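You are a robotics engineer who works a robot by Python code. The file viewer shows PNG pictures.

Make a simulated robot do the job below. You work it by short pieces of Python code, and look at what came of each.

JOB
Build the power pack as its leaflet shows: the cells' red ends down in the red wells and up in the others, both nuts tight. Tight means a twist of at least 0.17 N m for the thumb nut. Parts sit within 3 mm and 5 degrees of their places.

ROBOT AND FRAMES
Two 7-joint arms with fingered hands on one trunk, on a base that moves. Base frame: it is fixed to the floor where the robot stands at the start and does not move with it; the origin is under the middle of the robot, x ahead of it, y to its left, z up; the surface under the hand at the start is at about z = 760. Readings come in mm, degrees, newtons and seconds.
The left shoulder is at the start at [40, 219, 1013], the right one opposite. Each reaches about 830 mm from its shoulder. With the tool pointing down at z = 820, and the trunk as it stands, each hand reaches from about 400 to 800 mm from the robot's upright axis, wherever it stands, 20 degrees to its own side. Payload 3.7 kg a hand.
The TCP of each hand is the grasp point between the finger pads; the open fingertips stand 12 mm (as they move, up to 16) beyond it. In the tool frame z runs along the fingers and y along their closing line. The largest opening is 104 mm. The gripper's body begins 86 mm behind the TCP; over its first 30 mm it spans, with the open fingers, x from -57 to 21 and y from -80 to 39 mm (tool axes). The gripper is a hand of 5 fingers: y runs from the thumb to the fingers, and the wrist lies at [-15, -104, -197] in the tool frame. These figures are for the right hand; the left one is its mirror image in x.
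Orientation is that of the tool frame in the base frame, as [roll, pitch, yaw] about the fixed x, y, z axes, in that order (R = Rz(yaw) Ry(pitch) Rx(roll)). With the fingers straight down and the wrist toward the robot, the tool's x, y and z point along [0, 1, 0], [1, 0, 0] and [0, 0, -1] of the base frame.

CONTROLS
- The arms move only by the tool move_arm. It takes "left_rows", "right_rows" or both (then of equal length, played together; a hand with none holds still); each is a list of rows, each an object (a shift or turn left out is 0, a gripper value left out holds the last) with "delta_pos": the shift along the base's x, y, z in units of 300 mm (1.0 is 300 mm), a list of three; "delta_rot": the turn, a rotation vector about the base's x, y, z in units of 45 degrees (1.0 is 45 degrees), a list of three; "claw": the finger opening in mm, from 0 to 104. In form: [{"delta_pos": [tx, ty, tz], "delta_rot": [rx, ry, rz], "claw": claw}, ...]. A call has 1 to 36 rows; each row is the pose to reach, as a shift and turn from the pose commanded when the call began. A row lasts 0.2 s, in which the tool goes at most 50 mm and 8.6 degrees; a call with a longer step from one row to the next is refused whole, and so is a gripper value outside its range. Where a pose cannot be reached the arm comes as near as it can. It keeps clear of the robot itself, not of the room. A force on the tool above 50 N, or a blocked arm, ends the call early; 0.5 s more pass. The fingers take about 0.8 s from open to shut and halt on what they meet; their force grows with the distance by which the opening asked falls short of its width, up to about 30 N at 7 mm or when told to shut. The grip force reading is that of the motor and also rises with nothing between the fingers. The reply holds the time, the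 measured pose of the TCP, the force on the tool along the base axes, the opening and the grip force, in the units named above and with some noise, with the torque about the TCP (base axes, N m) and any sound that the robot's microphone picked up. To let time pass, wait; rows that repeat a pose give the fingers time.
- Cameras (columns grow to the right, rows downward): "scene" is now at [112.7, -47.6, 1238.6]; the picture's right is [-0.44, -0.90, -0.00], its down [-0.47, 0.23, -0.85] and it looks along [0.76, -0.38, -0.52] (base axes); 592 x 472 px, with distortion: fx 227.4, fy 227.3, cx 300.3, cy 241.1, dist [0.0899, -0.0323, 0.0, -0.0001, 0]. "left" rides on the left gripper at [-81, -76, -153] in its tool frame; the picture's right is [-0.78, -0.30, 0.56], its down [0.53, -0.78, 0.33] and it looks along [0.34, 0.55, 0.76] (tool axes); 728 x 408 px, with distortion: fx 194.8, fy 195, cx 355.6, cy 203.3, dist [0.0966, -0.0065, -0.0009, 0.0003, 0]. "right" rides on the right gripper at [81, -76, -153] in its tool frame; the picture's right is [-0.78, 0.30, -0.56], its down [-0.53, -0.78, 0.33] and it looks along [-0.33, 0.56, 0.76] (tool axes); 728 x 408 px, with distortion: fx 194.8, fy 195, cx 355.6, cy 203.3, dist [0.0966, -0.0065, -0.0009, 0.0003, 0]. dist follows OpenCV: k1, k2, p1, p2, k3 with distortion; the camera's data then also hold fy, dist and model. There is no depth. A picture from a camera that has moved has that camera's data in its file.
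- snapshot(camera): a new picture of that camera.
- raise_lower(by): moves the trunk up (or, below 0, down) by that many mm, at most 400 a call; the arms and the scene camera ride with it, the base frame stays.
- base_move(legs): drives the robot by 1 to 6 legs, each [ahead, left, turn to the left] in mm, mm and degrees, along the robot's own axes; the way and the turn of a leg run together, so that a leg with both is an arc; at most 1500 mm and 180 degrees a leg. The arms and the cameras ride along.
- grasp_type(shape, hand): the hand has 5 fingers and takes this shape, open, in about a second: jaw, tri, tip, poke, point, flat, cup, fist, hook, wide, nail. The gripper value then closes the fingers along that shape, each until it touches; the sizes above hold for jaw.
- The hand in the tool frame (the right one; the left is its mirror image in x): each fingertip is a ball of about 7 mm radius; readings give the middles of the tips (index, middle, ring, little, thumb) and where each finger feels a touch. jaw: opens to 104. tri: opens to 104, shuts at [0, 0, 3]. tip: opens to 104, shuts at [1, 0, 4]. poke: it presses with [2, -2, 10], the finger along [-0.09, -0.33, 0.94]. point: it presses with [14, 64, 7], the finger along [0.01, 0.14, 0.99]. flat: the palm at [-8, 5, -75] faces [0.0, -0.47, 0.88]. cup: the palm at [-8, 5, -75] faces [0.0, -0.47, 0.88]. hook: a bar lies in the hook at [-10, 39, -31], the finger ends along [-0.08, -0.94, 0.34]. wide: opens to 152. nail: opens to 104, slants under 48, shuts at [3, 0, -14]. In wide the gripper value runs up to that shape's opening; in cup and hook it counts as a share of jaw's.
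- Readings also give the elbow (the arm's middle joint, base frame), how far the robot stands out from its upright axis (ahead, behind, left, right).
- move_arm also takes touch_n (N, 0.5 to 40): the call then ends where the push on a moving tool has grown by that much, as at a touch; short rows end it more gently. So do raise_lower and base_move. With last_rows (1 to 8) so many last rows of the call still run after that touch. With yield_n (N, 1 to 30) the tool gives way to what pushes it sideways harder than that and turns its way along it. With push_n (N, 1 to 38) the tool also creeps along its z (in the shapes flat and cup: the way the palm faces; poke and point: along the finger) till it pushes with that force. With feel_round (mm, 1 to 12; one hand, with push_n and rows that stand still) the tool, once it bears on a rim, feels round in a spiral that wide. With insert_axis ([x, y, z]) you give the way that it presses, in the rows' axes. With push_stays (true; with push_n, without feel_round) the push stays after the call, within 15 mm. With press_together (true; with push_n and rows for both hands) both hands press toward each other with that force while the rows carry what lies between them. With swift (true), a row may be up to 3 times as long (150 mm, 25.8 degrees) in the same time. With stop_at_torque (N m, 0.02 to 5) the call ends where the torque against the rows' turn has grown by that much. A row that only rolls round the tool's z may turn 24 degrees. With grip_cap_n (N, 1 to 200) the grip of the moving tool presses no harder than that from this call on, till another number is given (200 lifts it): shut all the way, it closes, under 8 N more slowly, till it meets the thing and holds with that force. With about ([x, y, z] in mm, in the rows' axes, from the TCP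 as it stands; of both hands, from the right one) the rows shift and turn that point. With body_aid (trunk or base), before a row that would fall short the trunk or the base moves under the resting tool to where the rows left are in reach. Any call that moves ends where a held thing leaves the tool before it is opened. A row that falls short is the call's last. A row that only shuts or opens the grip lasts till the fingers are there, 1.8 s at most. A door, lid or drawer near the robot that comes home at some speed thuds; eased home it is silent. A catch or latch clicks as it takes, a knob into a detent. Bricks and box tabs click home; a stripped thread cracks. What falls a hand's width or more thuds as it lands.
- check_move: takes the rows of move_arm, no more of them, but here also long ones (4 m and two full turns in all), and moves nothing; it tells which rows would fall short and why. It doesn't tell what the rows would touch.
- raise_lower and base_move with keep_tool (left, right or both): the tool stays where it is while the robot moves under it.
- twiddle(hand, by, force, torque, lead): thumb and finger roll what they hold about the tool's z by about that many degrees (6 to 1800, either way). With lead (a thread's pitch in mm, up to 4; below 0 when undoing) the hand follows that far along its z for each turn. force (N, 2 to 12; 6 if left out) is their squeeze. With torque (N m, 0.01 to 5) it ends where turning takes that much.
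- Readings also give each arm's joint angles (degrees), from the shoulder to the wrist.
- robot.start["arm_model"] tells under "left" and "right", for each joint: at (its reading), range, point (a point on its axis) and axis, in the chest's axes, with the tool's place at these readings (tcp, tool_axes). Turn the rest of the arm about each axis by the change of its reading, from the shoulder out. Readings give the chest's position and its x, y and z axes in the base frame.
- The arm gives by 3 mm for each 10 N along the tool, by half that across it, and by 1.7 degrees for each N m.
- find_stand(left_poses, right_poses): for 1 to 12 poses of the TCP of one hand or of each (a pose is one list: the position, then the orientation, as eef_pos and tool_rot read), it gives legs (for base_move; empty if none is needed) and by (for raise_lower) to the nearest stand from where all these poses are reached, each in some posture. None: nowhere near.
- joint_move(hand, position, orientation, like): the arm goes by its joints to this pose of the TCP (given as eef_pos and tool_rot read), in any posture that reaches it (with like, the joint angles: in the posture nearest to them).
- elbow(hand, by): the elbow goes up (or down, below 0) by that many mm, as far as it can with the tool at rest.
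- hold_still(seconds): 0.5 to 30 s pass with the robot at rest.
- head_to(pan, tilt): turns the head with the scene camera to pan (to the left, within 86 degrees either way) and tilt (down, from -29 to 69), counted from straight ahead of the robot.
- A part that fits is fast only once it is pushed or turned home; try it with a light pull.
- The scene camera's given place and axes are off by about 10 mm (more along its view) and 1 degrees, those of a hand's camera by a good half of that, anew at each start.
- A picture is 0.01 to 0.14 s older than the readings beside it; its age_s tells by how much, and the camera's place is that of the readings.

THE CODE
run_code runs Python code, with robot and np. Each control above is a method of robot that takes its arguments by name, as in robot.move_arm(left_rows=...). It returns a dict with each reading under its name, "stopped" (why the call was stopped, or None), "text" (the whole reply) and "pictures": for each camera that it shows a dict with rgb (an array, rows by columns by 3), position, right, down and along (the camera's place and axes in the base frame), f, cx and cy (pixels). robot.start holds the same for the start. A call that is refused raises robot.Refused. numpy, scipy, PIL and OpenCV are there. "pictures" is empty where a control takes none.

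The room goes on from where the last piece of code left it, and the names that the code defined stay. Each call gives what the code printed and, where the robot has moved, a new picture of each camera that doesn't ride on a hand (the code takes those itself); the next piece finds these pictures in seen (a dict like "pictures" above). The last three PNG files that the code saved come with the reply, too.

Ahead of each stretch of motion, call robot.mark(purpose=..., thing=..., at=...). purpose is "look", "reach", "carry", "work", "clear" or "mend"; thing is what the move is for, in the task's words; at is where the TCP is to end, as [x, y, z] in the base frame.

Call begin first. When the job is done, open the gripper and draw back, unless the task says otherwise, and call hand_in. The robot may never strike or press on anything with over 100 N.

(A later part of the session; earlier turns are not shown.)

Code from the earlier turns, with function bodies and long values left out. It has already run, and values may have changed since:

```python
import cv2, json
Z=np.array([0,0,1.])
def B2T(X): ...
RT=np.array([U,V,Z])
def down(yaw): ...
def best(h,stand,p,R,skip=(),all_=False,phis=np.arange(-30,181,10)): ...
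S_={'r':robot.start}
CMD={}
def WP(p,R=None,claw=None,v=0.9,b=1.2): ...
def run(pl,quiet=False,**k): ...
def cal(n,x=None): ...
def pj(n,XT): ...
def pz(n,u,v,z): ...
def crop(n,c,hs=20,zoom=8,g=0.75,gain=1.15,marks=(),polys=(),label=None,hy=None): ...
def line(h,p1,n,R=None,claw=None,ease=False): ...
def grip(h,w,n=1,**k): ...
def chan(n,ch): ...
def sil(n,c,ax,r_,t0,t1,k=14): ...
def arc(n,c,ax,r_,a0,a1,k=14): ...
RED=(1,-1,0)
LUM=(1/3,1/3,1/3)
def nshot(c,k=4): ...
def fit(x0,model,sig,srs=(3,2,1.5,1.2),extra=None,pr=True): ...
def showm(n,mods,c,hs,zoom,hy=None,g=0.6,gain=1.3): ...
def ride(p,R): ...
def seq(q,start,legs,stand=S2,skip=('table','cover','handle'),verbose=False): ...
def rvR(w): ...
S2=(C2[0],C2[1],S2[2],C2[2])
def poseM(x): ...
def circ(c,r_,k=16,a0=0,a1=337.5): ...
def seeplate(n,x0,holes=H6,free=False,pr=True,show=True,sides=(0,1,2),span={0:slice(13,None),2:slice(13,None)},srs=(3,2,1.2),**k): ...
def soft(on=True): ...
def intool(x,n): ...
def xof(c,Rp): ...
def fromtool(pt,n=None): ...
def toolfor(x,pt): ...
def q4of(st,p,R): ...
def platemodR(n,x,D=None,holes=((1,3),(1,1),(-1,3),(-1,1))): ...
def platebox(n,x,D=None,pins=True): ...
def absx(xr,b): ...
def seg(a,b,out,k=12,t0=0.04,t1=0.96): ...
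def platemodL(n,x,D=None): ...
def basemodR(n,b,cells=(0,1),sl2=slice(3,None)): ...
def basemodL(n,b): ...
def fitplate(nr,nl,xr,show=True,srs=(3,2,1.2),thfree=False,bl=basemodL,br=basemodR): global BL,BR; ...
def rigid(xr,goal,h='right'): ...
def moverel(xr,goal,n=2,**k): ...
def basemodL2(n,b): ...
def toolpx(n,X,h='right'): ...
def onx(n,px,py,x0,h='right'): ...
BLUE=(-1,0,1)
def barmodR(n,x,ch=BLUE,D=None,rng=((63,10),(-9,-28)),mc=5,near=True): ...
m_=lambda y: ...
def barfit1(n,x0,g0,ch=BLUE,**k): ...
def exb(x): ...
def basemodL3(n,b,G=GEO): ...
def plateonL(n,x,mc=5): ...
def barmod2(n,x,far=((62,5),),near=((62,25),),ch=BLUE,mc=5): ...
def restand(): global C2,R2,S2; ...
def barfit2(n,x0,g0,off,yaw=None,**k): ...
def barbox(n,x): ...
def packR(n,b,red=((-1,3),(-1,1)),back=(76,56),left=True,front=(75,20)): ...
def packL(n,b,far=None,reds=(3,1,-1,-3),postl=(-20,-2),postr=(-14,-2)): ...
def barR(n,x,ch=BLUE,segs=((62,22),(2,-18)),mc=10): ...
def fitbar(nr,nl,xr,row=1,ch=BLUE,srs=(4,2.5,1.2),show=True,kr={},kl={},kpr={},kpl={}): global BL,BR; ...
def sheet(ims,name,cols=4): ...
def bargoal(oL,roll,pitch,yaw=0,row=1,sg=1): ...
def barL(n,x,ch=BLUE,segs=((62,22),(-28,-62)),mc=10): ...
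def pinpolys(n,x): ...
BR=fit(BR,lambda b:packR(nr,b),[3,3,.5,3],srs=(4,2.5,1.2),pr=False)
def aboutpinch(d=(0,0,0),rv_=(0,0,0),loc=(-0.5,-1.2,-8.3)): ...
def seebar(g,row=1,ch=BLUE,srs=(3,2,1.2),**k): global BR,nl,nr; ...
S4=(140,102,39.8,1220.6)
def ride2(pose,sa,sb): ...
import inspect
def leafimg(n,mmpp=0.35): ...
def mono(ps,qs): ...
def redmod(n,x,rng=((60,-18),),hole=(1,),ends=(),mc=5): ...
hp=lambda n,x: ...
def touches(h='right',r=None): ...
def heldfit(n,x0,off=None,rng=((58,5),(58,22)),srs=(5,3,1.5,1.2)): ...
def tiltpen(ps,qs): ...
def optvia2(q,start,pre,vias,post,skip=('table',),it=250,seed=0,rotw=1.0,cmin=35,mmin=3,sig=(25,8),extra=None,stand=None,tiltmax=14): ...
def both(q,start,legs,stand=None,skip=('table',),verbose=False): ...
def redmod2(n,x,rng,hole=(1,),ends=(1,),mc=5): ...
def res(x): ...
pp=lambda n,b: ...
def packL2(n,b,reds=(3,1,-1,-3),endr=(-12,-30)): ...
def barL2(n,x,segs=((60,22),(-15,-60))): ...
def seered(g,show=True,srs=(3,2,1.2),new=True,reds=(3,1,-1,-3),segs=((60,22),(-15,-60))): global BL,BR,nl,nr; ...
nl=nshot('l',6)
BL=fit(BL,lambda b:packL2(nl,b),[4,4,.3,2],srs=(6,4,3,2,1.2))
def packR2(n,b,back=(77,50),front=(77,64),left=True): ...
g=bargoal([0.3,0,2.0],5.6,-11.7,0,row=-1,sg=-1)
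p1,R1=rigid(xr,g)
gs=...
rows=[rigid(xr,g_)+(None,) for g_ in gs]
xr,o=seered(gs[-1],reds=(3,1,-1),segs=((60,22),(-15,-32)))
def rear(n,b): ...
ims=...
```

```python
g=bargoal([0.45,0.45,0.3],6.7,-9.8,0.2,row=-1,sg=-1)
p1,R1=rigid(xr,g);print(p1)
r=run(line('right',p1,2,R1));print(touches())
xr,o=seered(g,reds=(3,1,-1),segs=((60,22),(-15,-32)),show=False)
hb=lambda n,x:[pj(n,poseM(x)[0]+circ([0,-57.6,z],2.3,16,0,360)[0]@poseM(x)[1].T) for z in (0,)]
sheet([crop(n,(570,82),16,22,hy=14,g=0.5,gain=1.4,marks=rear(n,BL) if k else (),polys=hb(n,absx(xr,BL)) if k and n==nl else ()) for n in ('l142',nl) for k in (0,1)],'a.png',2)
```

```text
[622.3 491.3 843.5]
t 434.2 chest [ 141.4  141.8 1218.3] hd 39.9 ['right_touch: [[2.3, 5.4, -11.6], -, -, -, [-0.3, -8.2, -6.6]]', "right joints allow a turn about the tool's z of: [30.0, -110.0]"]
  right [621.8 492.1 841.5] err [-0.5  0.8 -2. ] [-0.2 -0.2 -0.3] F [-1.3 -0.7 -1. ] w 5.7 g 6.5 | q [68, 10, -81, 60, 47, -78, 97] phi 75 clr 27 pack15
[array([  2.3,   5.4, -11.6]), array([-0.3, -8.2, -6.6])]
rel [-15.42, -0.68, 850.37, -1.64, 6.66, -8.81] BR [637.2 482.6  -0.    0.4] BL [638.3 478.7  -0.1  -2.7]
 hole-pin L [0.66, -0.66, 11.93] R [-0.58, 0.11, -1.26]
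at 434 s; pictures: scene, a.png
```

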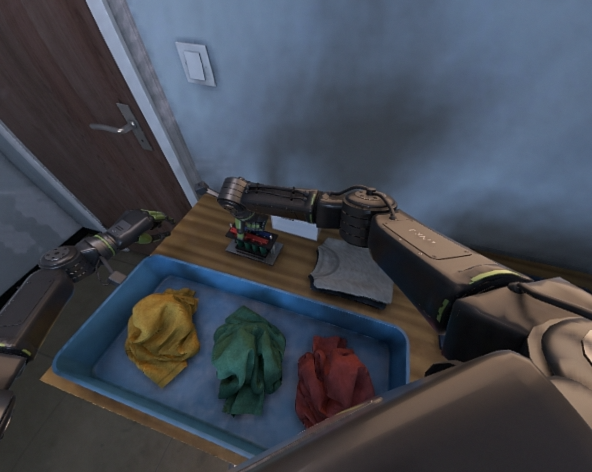

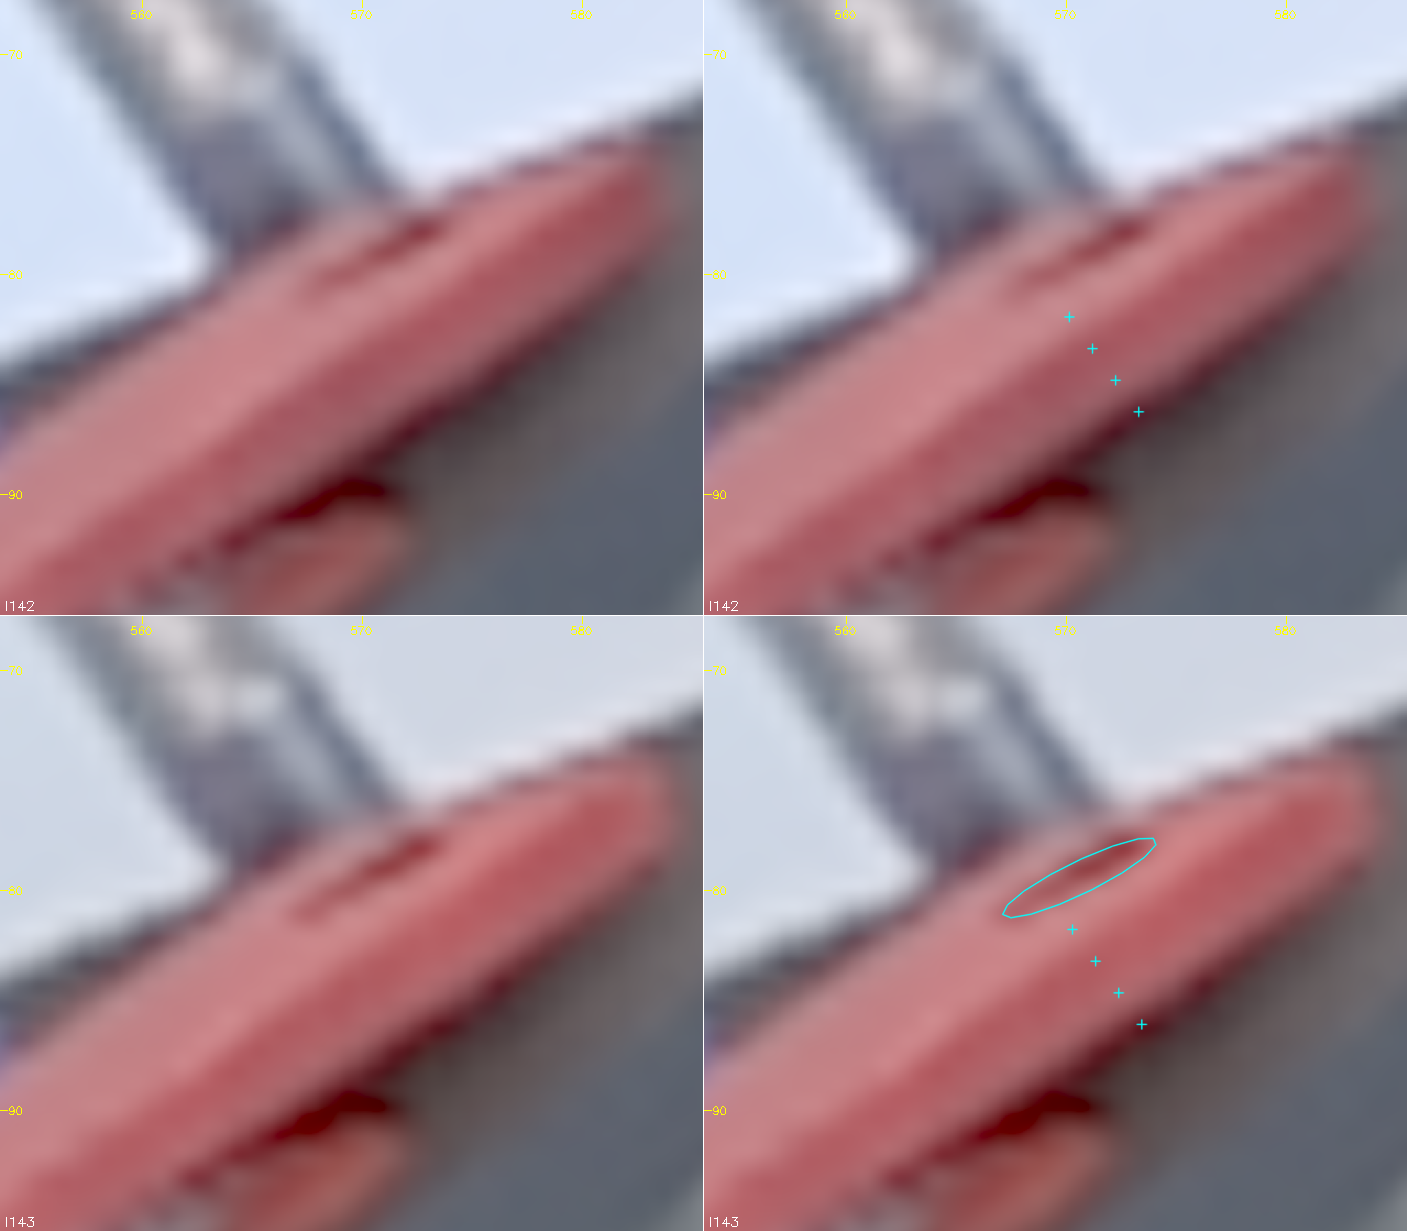

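```python
def Lp(n,b,X): c,R=poseM([b[0],b[1],835.5+b[3],b[2],0,0]);return pj(n,c+np.array(X,float)@R.T)
def gray(im): return np.repeat(cv2.cvtColor(im,cv2.COLOR_RGB2GRAY)[...,None],3,2)
B138=fit([638.3,480.1,-0.3,-2.2],lambda b:packL2('l138',b),[2,2,.3,2],srs=(2,1.2),pr=False)
def ov(n,c,polys,hs=22,z=18,hy=16):
    a=gray(crop(n,c,hs,z,hy=hy,g=0.6,gain=1.4));b=crop(n,c,hs,z,hy=hy,g=0.6,gain=1.4,polys=polys);m=(b[...,0]<60)&(b[...,1]>200);a2=a.copy();a2[m]=b[m];return [a,a2]
pl1=[Lp(nl,BL,[[-22.5,-62,z],[-22.3,-20,z+4.9]]) for z in (0,2,4)]+[Lp(nl,BL,[[-22.5,-62,0],[-22.5,-62,8]])]
pl2=[Lp('l138',B138,[[7.9,-62,z],[7.9,-20,z]]) for z in (0,2,4)]+[Lp('l138',B138,[[21.9,-62,4],[21.9,-20,4]]),Lp('l138',B138,[[7.9,-62,0],[7.9,-62,6]]),Lp('l138',B138,[[-14.9,-57.6,0],[-14.9,-57.6,5]])]
sheet(ov(nl,(567,86),pl1)+ov('l138',(558,90),pl2),'a.png',2)
```

```text
at 434 s; pictures: a.png
```

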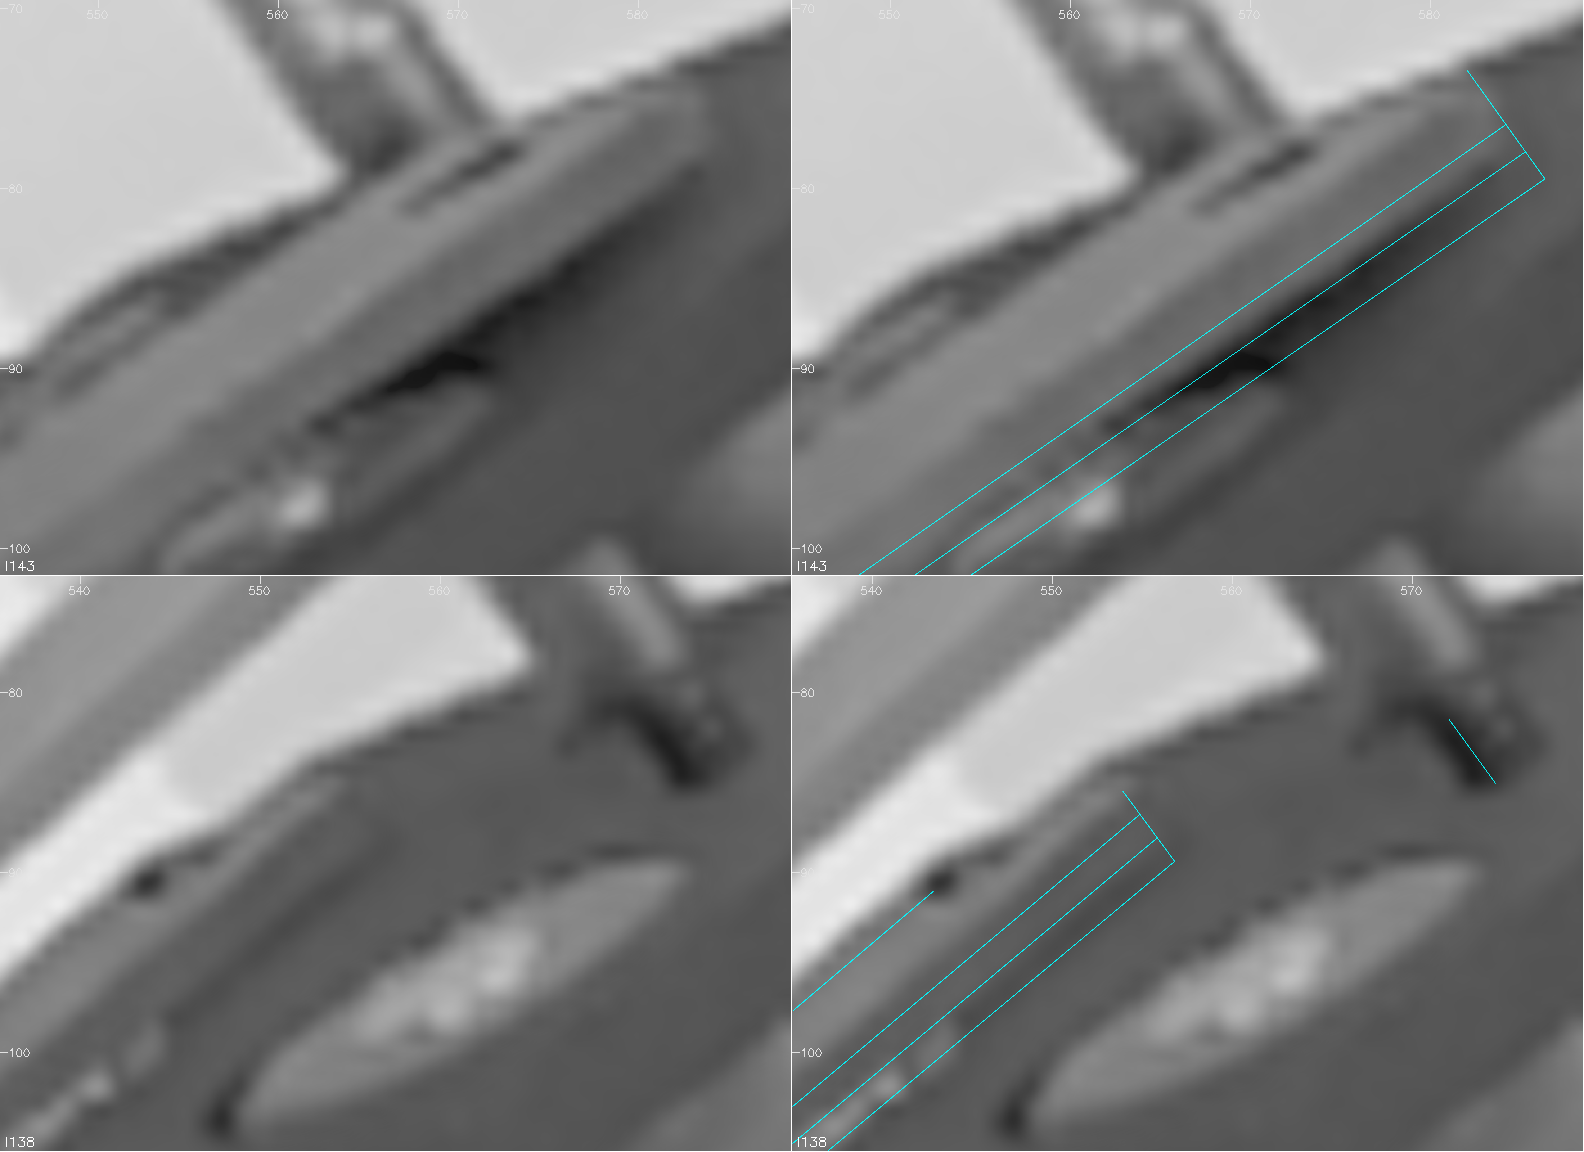

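```python
loc=(1.5,-1.7,-9)
rows=[aboutpinch((0,0.2,0),(-1.6,0,0.9),loc)+(None,),aboutpinch((0,0.2,0),(-0.5,0,0.9),loc)+(None,),aboutpinch((0,0.1,0),(1.2,0,0.9),loc)+(None,),aboutpinch((0,0,0),(2.8,0,0.9),loc)+(None,)]
r=run({'right':rows});print(touches())
g=bargoal([0,0,-3],8.5,-8.8,0,row=-1,sg=-1)
xr,o=seered(g,reds=(3,1,-1),segs=((60,22),(-15,-32)),show=False)
pl1=[Lp(nl,BL,[[-22.5,-62,z],[-22.3,-20,z+5.9]]) for z in (0,2,4)]+[Lp(nl,BL,[[-22.5,-62,0],[-22.5,-62,8]])]
sheet([crop(n,(570,82),16,22,hy=14,g=0.5,gain=1.4,marks=rear(n,BL)) for n in ('l143',nl)]+ov(nl,(570,82),pl1,16,22,14),'a.png',2)
```

```text
t 435.3 chest [ 141.5  141.4 1218.3] hd 39.9 ['right_touch: [[3.4, 4.7, -10.9], -, -, -, [-1.3, -7.7, -7.2]]', "right joints allow a turn about the tool's z of: [40.0, -60.0]"]
  right [621.1 493.1 843.7] err [-1.3  1.3  0.3] [0.1 0.  0.1] F [-1.1  0.   0. ] w 5.7 g 5.9 | q [67, 12, -81, 64, 46, -75, 97] phi 75 clr 28 pack15
[array([  3.4,   4.7, -10.9]), array([-1.3, -7.7, -7.2])]
rel [-15.51, -0.55, 851.45, -1.76, 8.12, -8.28] BR [637.8 482.    0.2  -0. ] BL [638.3 478.8  -0.1  -2.8]
 hole-pin L [0.5, -0.62, 14.47] R [-0.66, 0.51, -1.64]
at 435 s; pictures: scene, a.png
```

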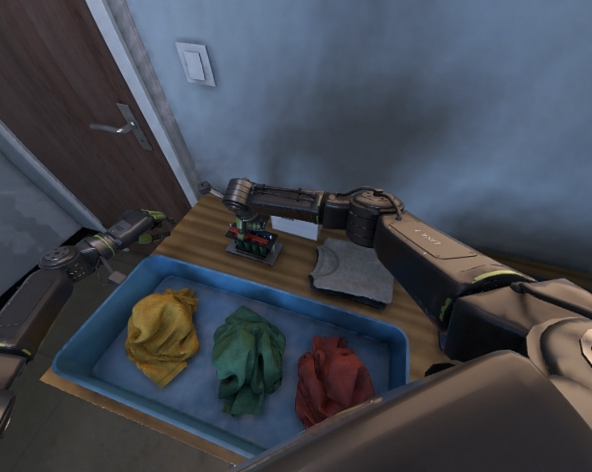

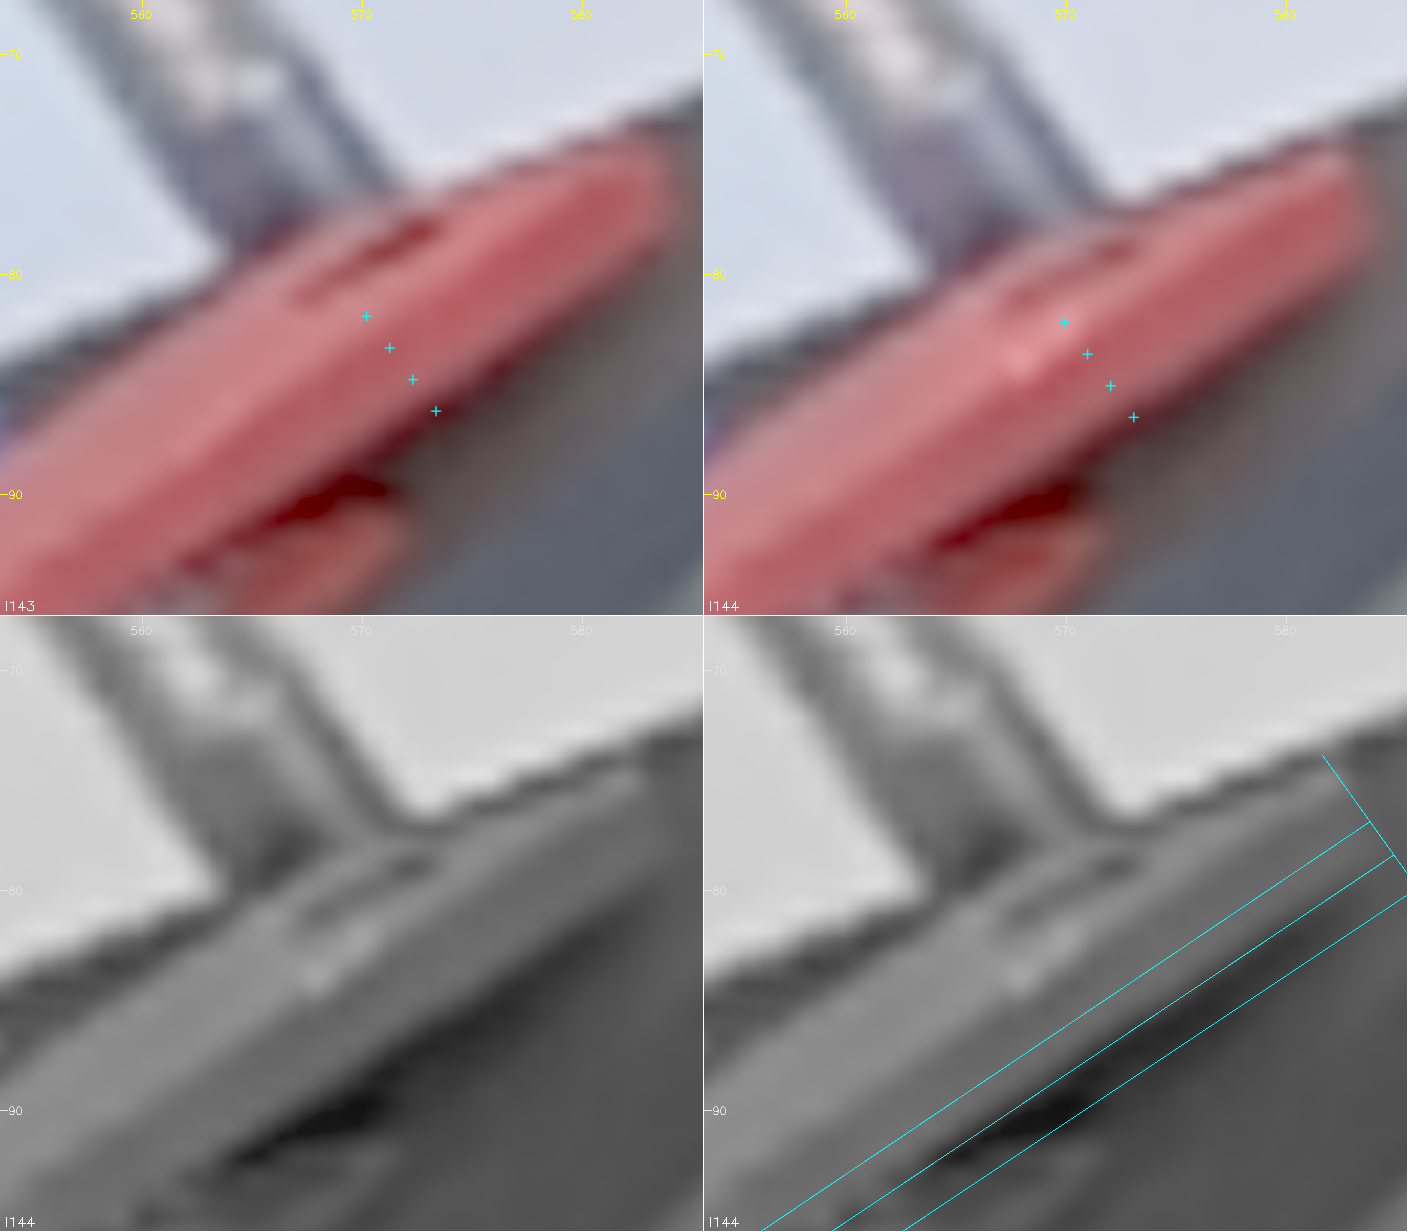

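```python
grip('right',10);print(touches())
nr=nshot('r',6);nl=nshot('l',6);xs=np.array([-14.9,0,840,0,0,0.])
sheet([crop(nr,pj(nr,[630,520,840])[0],75,9,hy=50,g=0.55,polys=pp(nr,BR)),crop(nl,pj(nl,[628,475,846])[0],75,9,hy=55,g=0.55)],'a.png',1)
```

```text
t 436.2 chest [ 141.5  141.5 1218.3] hd 39.9 ['left_mean force: [-0.55, 0.09, 0.17]', 'right_mean force: [0.17, 0.22, -0.03]', "right joints allow a turn about the tool's z of: [40.0, -60.0]"]
  right [621.1 493.1 843.6] err [-1.3  1.3  0.2] [-0.1  0.   0.2] F [-0.5  0.3 -0.2] w 10.1 g 0.0 | q [67, 12, -81, 64, 47, -75, 97] phi 75 clr 27 pack15
[]
at 436 s; pictures: scene, a.png
```

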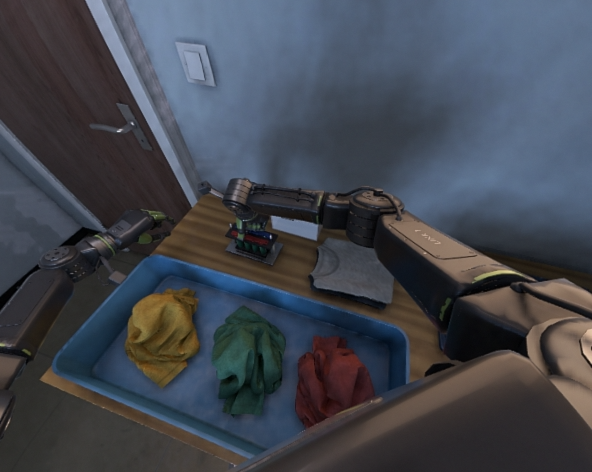

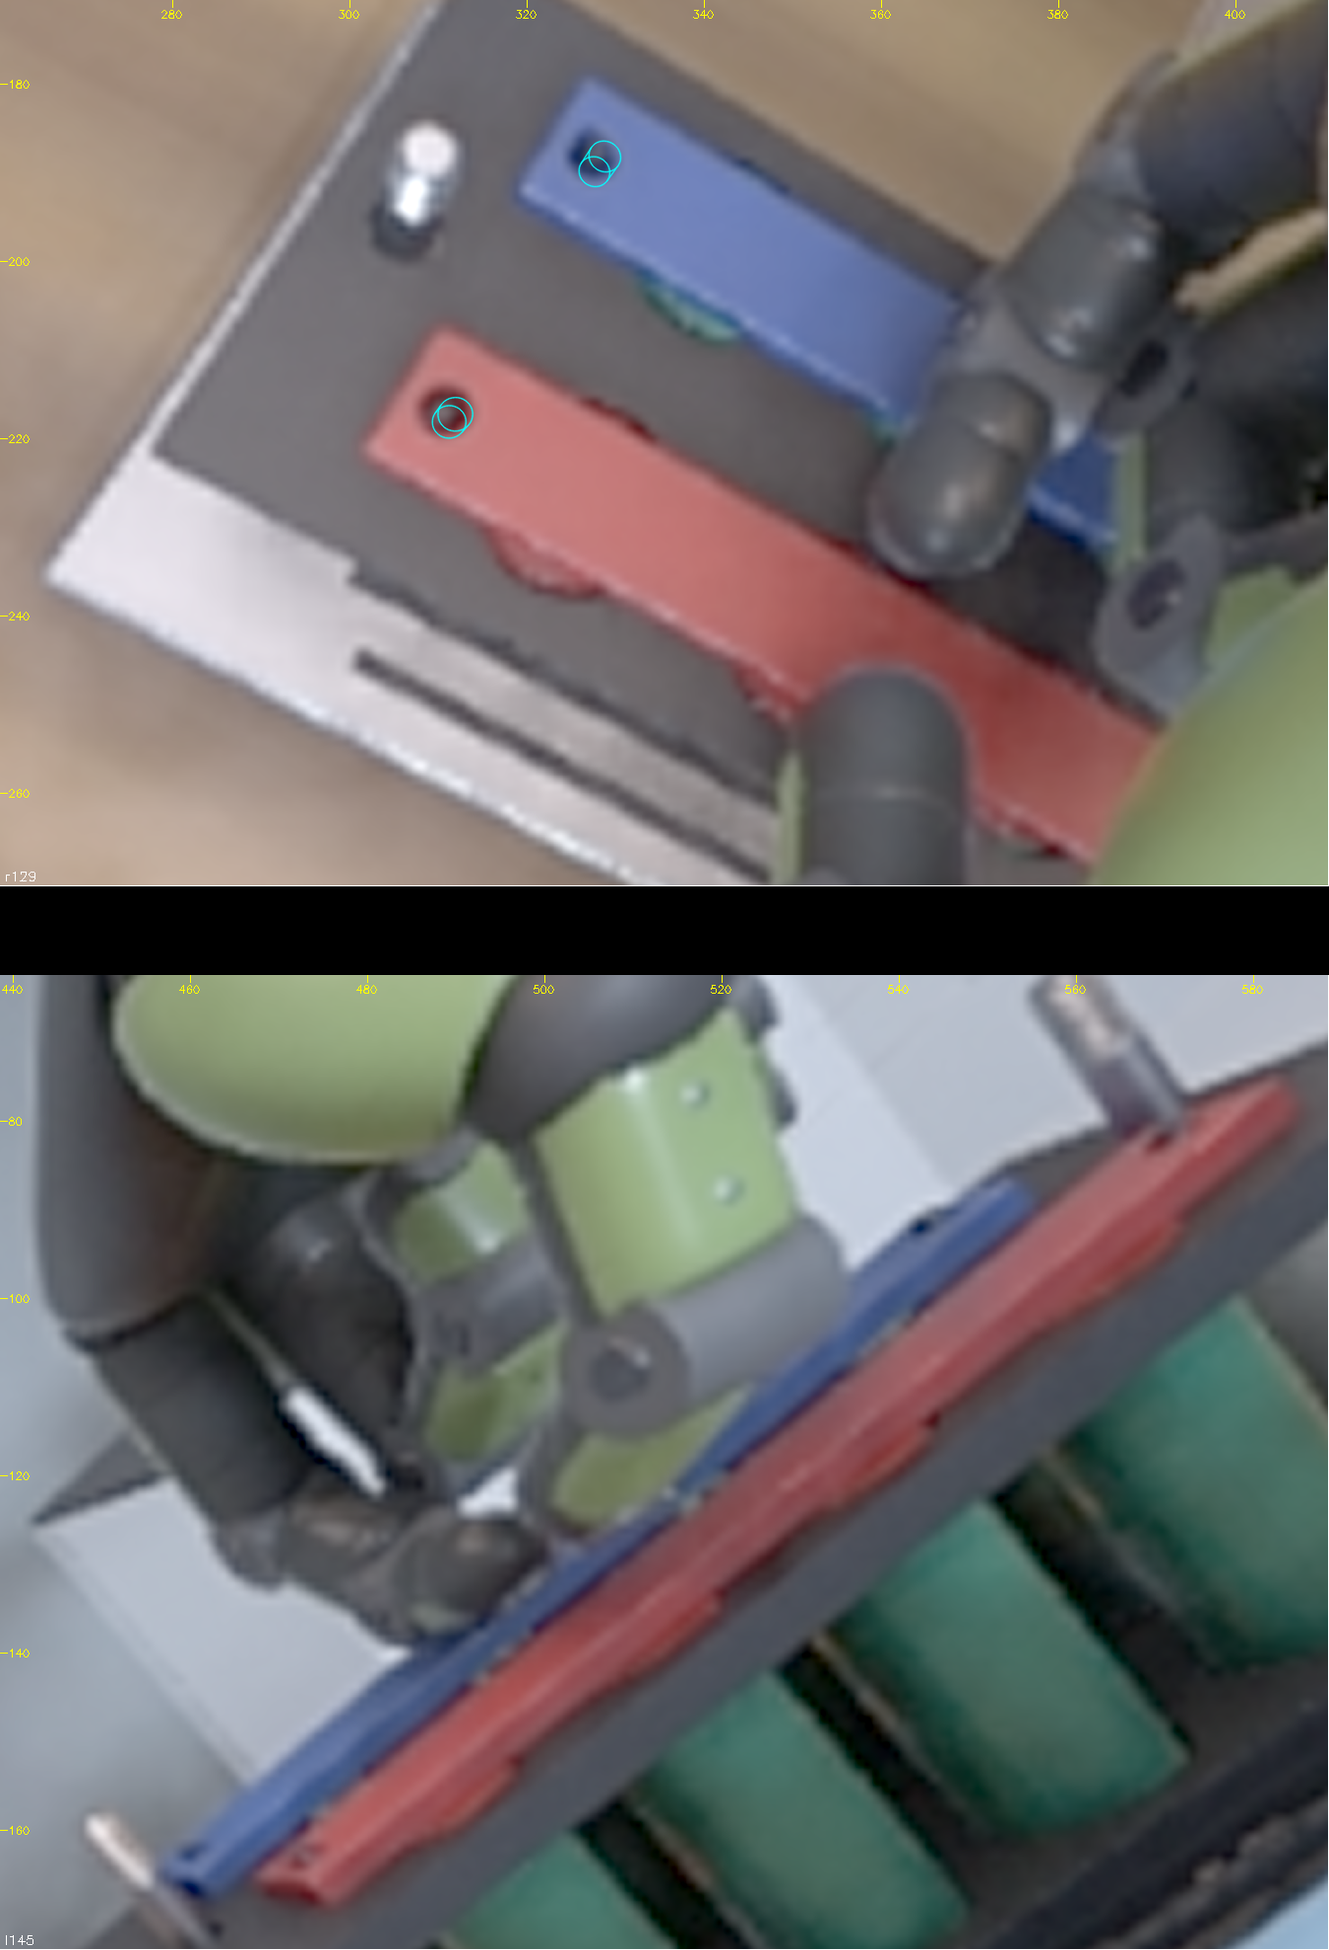

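```python
xs,o=seered(np.array([-14.9,0,840,0,0,0.]),new=False,show=False,reds=())
ims=[]
for n in ('r113','r114','r116','r53','r64','r74','r83','r86'):
    for P_ in ([598,-290,772],[776,-461,772]):
        c=pj(n,P_)[0];cam=B2T(cal(n)['position']);al=RT@np.array(cal(n)['along'])
        if 10<c[0]<718 and 10<c[1]<398 and (np.array(P_)-cam)@al>0: ims.append(crop(n,c,16,12,g=0.5,gain=1.3,label='%s d%.0f'%(n,np.linalg.norm(cam-P_))))
sheet(ims,'a.png',5)
```

```text
rel [-15.81, 0.72, 841.37, -0.61, 0.05, -6.54] BR [637.8 482.2   0.1  -0.4] BL [638.4 478.8  -0.   -2.9]
 hole-pin L [0.1, 0.72, -3.65] R [-1.11, 0.72, -3.75]
at 436 s; pictures: a.png
```

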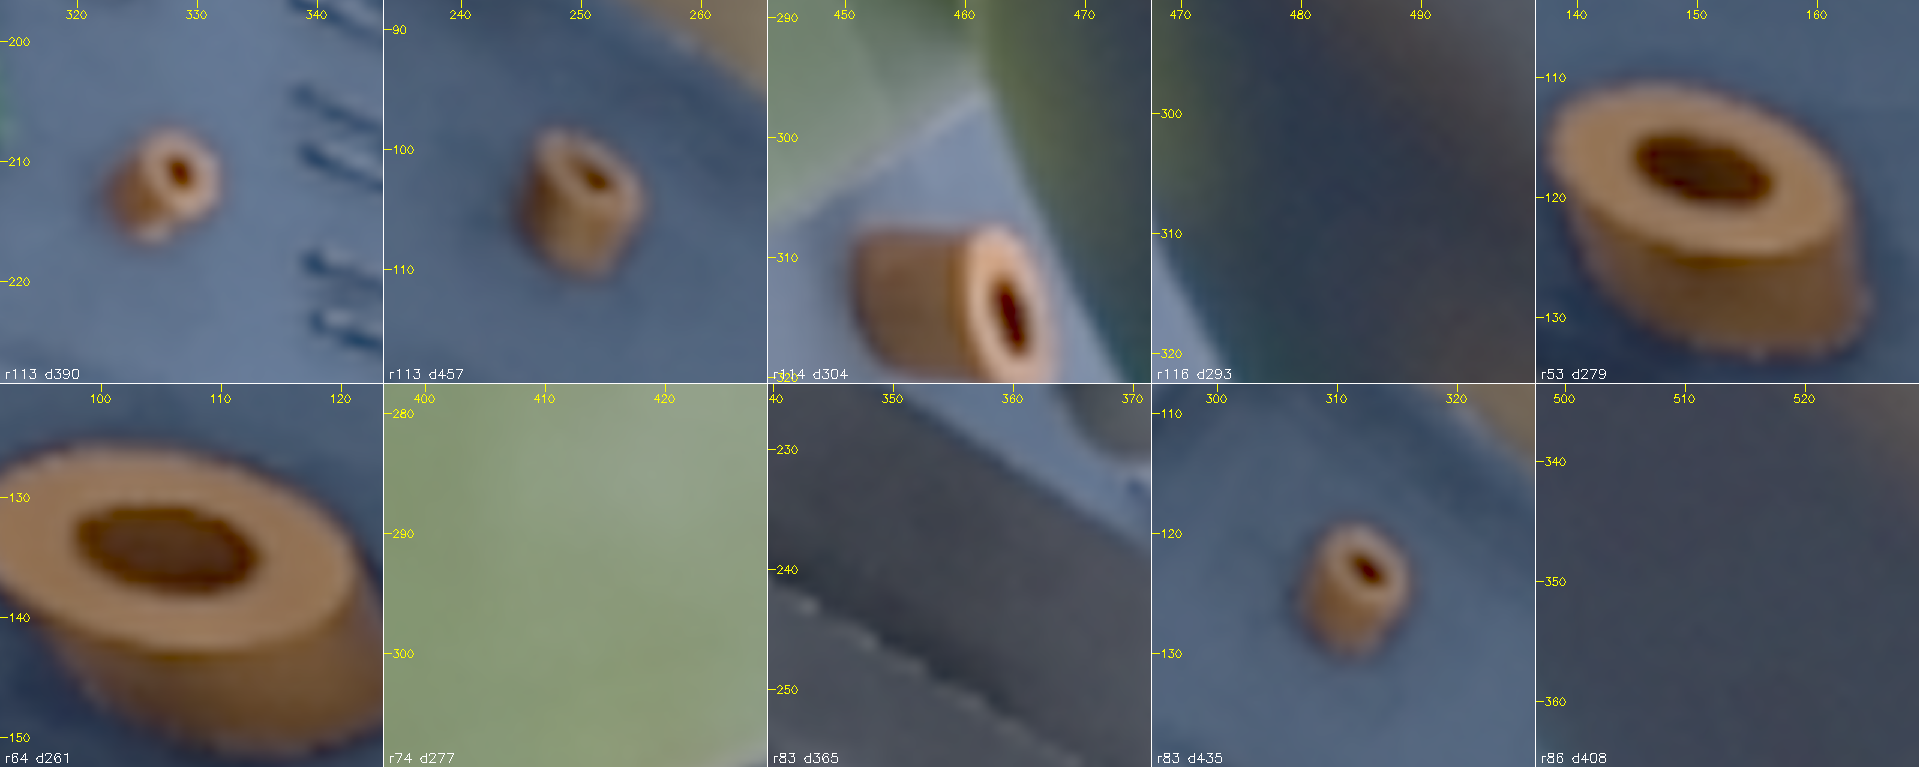

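```python
ORG=np.array([1,0,-1.])*0.7
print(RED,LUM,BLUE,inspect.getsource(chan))
def spmod(n,top,ax,r_,h,rb,sides=True,bottom=True,rim=(100,260),ch=None,mc=6):
    ch=RED if ch is None else ch;top=np.array(top,float);f=top-ax*h;o=[]
    if sides: o+=[(n,X,Xo,ch,1,mc) for X,Xo in sil(n,f,ax,r_,1.5,h-1.5,6)]
    if bottom: o.append((n,*arc(n,f,ax,r_,-70,70),ch,1,mc))
    if rim: o.append((n,*arc(n,top,ax,r_,*rim),ch,1,mc))
    o.append((n,*arc(n,top,ax,rb,0,330,12),LUM,-1,mc));return o
ims=[]
for n,P_ in (('r114',[598,-290,777]),('r113',[598,-290,777]),('r53',[598,-290,777]),('r64',[598,-290,777]),('r113',[776,-461,777]),('r83',[776,-461,777])):
    a=chan(n,RED);c=pj(n,P_)[0].astype(int);sub=chan(n,LUM)[c[1]-14:c[1]+15,c[0]-14:c[0]+15]
    w=(a[c[1]-14:c[1]+15,c[0]-14:c[0]+15]>0.35*a[c[1]-14:c[1]+15,c[0]-14:c[0]+15].max());w=__import__('scipy.ndimage').ndimage.binary_fill_holes(w);w=__import__('scipy.ndimage').ndimage.binary_erosion(w,iterations=2)
    s2=cv2.GaussianBlur(sub.astype(np.float32),(0,0),0.8);s2[~w]=1e9;iy,ix=np.unravel_index(s2.argmin(),s2.shape);top=pz(n,c[0]-14+ix,c[1]-14+iy,777)
    m=lambda x:spmod(n,[x[0],x[1],763.5+x[3]],Z,x[2],x[3],x[4])
    x=fit([top[0],top[1],7.5,13.5,3.4],m,[5,5,1,3,1],srs=(4,2.5,1.5,1.2));ims.append(showm(n,m(x),pj(n,[x[0],x[1],771])[0],18,12,g=.5))
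sheet(ims,'a.png',3)
```

```text
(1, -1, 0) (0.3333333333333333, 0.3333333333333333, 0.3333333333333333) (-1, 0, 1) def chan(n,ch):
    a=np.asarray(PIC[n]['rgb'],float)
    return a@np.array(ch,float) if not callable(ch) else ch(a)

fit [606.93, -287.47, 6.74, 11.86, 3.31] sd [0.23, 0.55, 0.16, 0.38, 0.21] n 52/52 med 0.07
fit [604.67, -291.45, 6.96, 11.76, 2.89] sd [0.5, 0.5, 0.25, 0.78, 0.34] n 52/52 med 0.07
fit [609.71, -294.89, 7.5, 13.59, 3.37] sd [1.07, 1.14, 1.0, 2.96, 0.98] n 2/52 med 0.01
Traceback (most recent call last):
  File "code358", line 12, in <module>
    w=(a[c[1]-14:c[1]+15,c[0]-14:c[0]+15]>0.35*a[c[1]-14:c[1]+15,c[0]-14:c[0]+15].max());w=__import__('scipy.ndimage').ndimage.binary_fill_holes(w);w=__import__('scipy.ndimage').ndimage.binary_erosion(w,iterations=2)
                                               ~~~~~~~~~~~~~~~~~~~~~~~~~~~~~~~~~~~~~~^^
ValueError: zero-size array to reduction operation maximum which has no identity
at 436 s; pictures: none, as the robot has not moved
```

```python
ims=[]
for n,px in (('r114',(463.8,314.6)),('r113',(328.7,211)),('r53',(150.8,117.8)),('r64',(105.5,134.5)),('r113',(250.8,102.2)),('r83',(312.5,123))):
    top=pz(n,*px,775.5);m=lambda x:spmod(n,[x[0],x[1],763.5+x[3]],Z,x[2],x[3],x[4])
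    x=fit([top[0],top[1],7,12,3.3],m,[5,5,1,3,1],srs=(3,2,1.5,1.2));ims.append(showm(n,m(x),pj(n,[x[0],x[1],771])[0],22,10,g=.5))
sheet(ims,'a.png',3)
```

```text
fit [606.9, -287.41, 6.75, 11.81, 3.29] sd [0.23, 0.55, 0.16, 0.38, 0.21] n 52/52 med 0.08
fit [604.5, -291.67, 6.97, 11.47, 2.89] sd [0.51, 0.51, 0.25, 0.79, 0.33] n 52/52 med 0.1
fit [776.39, -459.78, 6.84, 11.76, 3.38] sd [0.28, 0.29, 0.11, 0.54, 0.11] n 52/52 med 0.05
fit [776.38, -460.99, 6.85, 11.76, 3.43] sd [0.3, 0.21, 0.1, 0.59, 0.09] n 51/52 med 0.07
fit [775.88, -462.77, 6.79, 12.1, 2.99] sd [0.22, 0.83, 0.25, 0.69, 0.32] n 52/52 med 0.05
fit [775.0, -462.91, 7.11, 11.29, 3.04] sd [0.23, 0.81, 0.28, 0.88, 0.32] n 52/52 med 0.07
at 436 s; pictures: a.png
```

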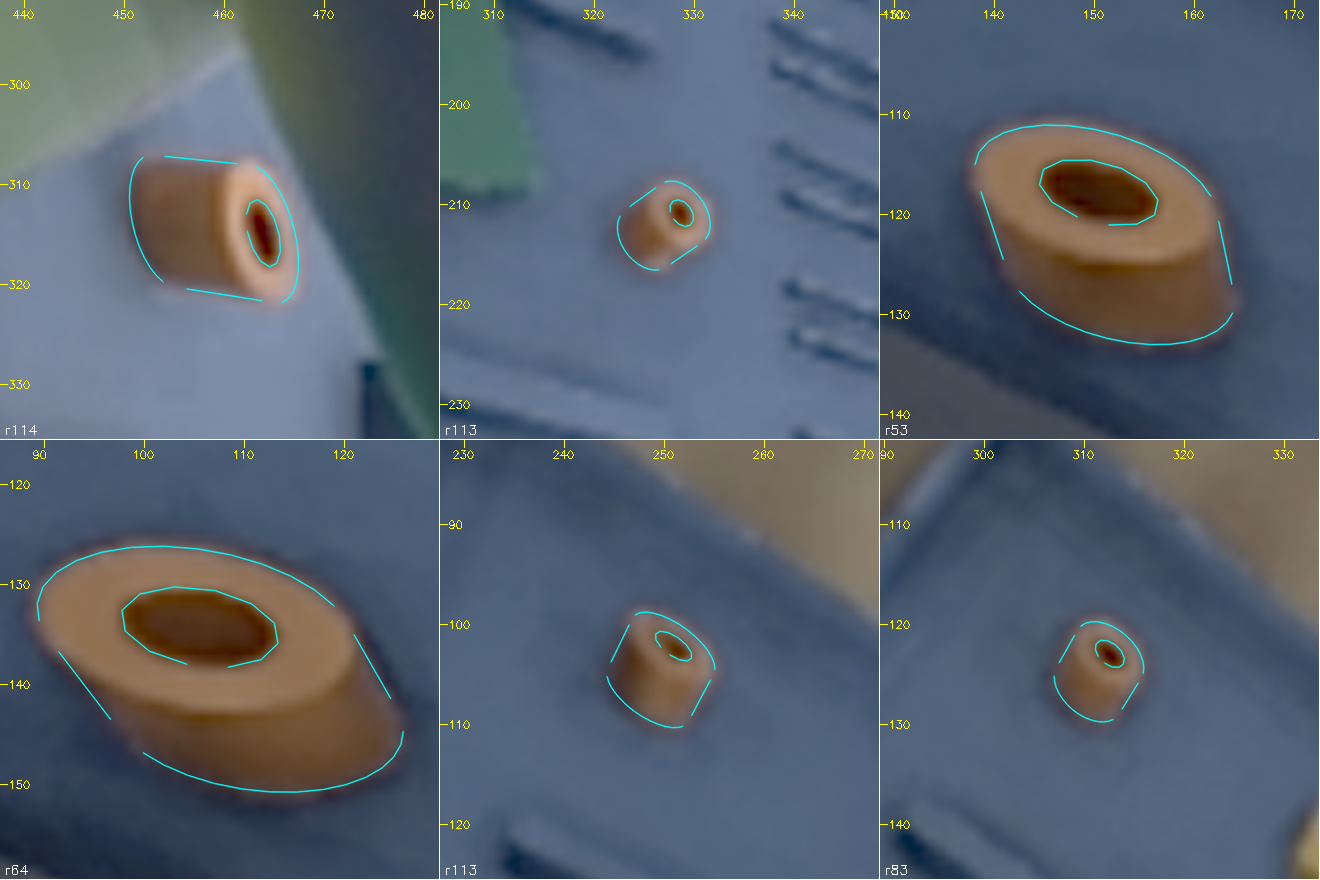

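```python
restand();SP1=np.array([605.5,-289.5,775.5]);SP2=np.array([776,-461,775.5]);PR=np.array([636,412,848.]);PL_=np.array([637,552,848.])
def scan(st,p,yaws,tilt=(0,0),mn=25,skip=('table','pack')):
    for y in yaws:
        R=rvR((tilt[0],tilt[1],0))@down(y);o=[(ph,round(c_[0]),round(m_)) for c_,ph,q_,m_ in best('right',st,p,R,skip,all_=True,phis=np.arange(-90,181,15)) if c_[0]>mn]
        print(' yaw',y,'q4 %.0f'%q4of(st,p,R)[0],' '.join('%d(%d,%d)'%a for a in o))
for nm,p,ys in (('sp1',SP1,(-120,-90,-60,-30,0,30)),('sp2',SP2,(-105,-75,-45,-15,15)),('R',PR,(-45,-20,0,30,60,90)),('L',PL_,(0,30,60,90))):
    print(nm);scan(S2,p,ys)
print('sp2 at 100');scan(S4,SP2,(-105,-75,-45,-15,15))
```

```text
sp1
 yaw -120 q4 91 -90(122,18) -90(122,18) -75(109,26) -75(109,26) -60(71,28) -60(71,28) -45(26,26) -45(26,26) 105(35,2) 105(35,2) 135(110,3) 135(110,3) 150(109,44) 165(130,14)
 yaw -90 q4 102 -90(124,14) -75(113,21) -60(60,23) -60(60,1) 135(79,2) 135(79,2) 150(91,5) 150(91,29) 165(110,9) 165(110,33) 180(124,6)
 yaw -60 q4 108 -90(84,8) -75(84,15) -75(84,0) -60(59,22) -60(59,0) 150(56,10) 165(68,0)
 yaw -30 q4 106 -90(55,4) -75(55,9) -60(55,16) 165(33,7)
 yaw 0 q4 97 -90(49,2) -90(49,2) -75(49,6) -60(46,12) 180(34,15)
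 yaw 30 q4 84 -90(68,0) -90(68,0) -75(52,5) -75(52,5) -60(27,1) 180(48,5) 180(48,5)
sp2
 yaw -105 q4 0 
 yaw -75 q4 18 
 yaw -45 q4 28 -75(54,6) -75(54,6) -60(43,16) -60(43,8) -45(32,20) -45(32,3) 105(30,20) 105(30,14) 120(44,20) 120(44,15) 135(58,20) 135(58,13) 150(71,20) 150(71,7) 165(72,3)
 yaw -15 q4 0 
 yaw 15 q4 0 
R
 yaw -45 q4 54 75(99,1) 75(99,1) 90(99,6) 90(99,6) 105(99,13) 105(99,13) 120(99,16) 120(99,16) 135(99,3) 135(99,3)
 yaw -20 q4 72 0(31,3) 0(31,3) 15(36,4) 15(36,1) 30(52,1) 45(82,1) 60(98,3) 75(98,7) 75(98,7) 90(98,13) 90(98,13) 105(98,20) 105(98,20) 120(98,15) 120(98,15) 135(98,2) 135(98,2)
 yaw 0 q4 82 30(35,10) 45(71,10) 60(94,11) 75(94,15) 75(94,6) 90(94,21) 90(94,17) 105(94,28) 105(94,28) 120(94,14) 120(94,14) 135(94,2) 135(94,2)
 yaw 30 q4 91 45(63,26) 60(88,29) 75(88,34) 75(88,5) 90(88,39) 90(88,12) 105(88,28) 105(88,18) 120(88,13) 120(88,13)
 yaw 60 q4 90 45(66,40) 45(66,7) 60(80,46) 60(80,13) 75(81,47) 75(81,18) 90(81,47) 90(81,21) 105(81,29) 105(81,23) 120(81,13) 120(81,13)
 yaw 90 q4 81 30(44,33) 30(44,13) 45(74,41) 45(74,6) 60(76,47) 75(76,52) 90(76,49) 105(76,31) 120(76,14)
L
 yaw 0 q4 21 75(105,0) 75(105,0) 90(105,0) 90(105,0)
 yaw 30 q4 49 15(85,4) 30(96,9) 45(108,13) 60(108,16) 60(108,1) 75(108,17) 75(108,11) 90(108,17) 90(108,17) 105(108,16) 105(108,16) 120(108,13) 120(108,13) 135(108,3) 135(108,3)
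 yaw 60 q4 53 0(74,3) 15(77,9) 30(90,15) 45(103,19) 45(103,6) 60(103,23) 60(103,13) 75(103,24) 75(103,19) 90(103,24) 90(103,24) 105(103,23) 105(103,23) 120(103,17) 120(103,17) 135(103,3) 135(103,3)
 yaw 90 q4 39 -15(94,1) 0(94,6) 0(94,1) 15(94,11) 15(94,11) 30(94,15) 30(94,15) 45(94,18) 45(94,14) 60(94,21) 60(94,12) 75(94,22) 75(94,10) 90(94,23) 90(94,11) 105(94,22) 105(94,13) 120(94,17) 120(94,17) 135(94,1) 135(94,3)
sp2 at 100
 yaw -105 q4 0 
 yaw -75 q4 39 
 yaw -45 q4 46 -90(71,7) -90(71,7) -75(56,16) -75(56,16) -60(40,24) -60(40,13) 105(27,21) 105(27,21) 120(53,18) 120(53,18) 135(72,18) 135(72,18) 150(72,29) 150(72,29) 165(72,37) 165(72,37)
 yaw -15 q4 31 -75(51,4) -75(51,4) -60(39,14) -45(27,23) 120(39,20) 120(39,22) 135(55,23) 150(69,23) 165(81,6) 165(81,23) 180(82,23) 180(82,23)
 yaw 15 q4 0
at 436 s; pictures: none, as the robot has not moved
```

```python
q0=np.array(S_['r']['right_joint angles']);p0,R0_=CMD['right']
up=[WP(p0+[0,0,35],v=.5,b=.3),WP((640,430,915),down(-5))]
qu,stu=seq(q0,CMD['right'],[('up',up)],stand=S2,skip=('table','pack'))
for nm,P_,ys in (('sp1',SP1,(-120,-100,-80)),('sp2',SP2,(-60,-45,-30))):
    for y in ys:
        print(nm,y)
        w=[WP((680,50,950),down(y*0.5)),WP(P_+[0,20,70],down(y),b=.6),WP(P_+[0,0,25],down(y),v=.5)]
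        both(qu,stu,[('go',w)])
```

```text
up       sim right 6 rows: clr 86 cover15 @0 lim 10@5 err 0.1 dq 6 end [74, 16, -87, 81, 40, -98, 108] phi 81
sp1 -120
go       sim right 20 rows: clr 77 shelf5 @17 lim 2@8 err 0.1 dq 7 end [62, 101, -115, 95, 75, -72, 163] phi 136
go       sim right 20 rows: clr 95 shelf5 @17 lim 1@9 err 0.1 dq 8 end [87, 105, -133, 95, 69, -78, 160] phi 126
sp1 -100
go       sim right 20 rows: clr 63 shelf5 @16 lim 1@6 err 0.1 dq 7 end [51, 103, -110, 103, 60, -65, 158] phi 141
go       sim right 20 rows: clr 76 shelf5 @17 lim 1@7 err 0.1 dq 8 end [76, 106, -127, 103, 56, -71, 154] phi 132
sp1 -80
go       sim right 20 rows: clr 49 shelf5 @16 lim 3@6 err 0.1 dq 8 end [48, 106, -112, 108, 43, -58, 154] phi 146
go       sim right 20 rows: clr 56 shelf5 @17 lim 2@5 err 0.1 dq 8 end [66, 109, -124, 108, 42, -62, 149] phi 139
sp2 -60
go       sim right 23 rows: clr 44 wall16 @21 lim 7@5 err 0.1 dq 25 end [43, 84, -125, 37, 128, -18, 57] phi 172
go       sim right 23 rows: clr 44 wall16 @21 lim 2@5 err 0.1 dq 27 end [46, 84, -129, 37, 130, -18, 56] phi 173
sp2 -45
go       sim right 23 rows: clr 50 shelf5 @15 lim 1@22 err 0.1 dq 58 end [15, 85, -97, 37, 163, -12, 9] phi 172
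go       sim right 23 rows: clr 50 shelf5 @15 lim 3@22 err 1.1 dq 42 end [2, 85, -81, 37, 155, -13, 13] phi 168
sp2 -30
go       sim right 23 rows: clr 44 shelf5 @15 lim 0@22 err 16.2 dq 41 end [64, 89, -147, 47, 132, -1, 27] phi 172
go       sim right 23 rows: clr 44 shelf5 @15 lim 5@9 err 13.1 dq 41 end [33, 88, -119, 47, 112, 6, 51] phi 176
at 436 s; pictures: none, as the robot has not moved
```

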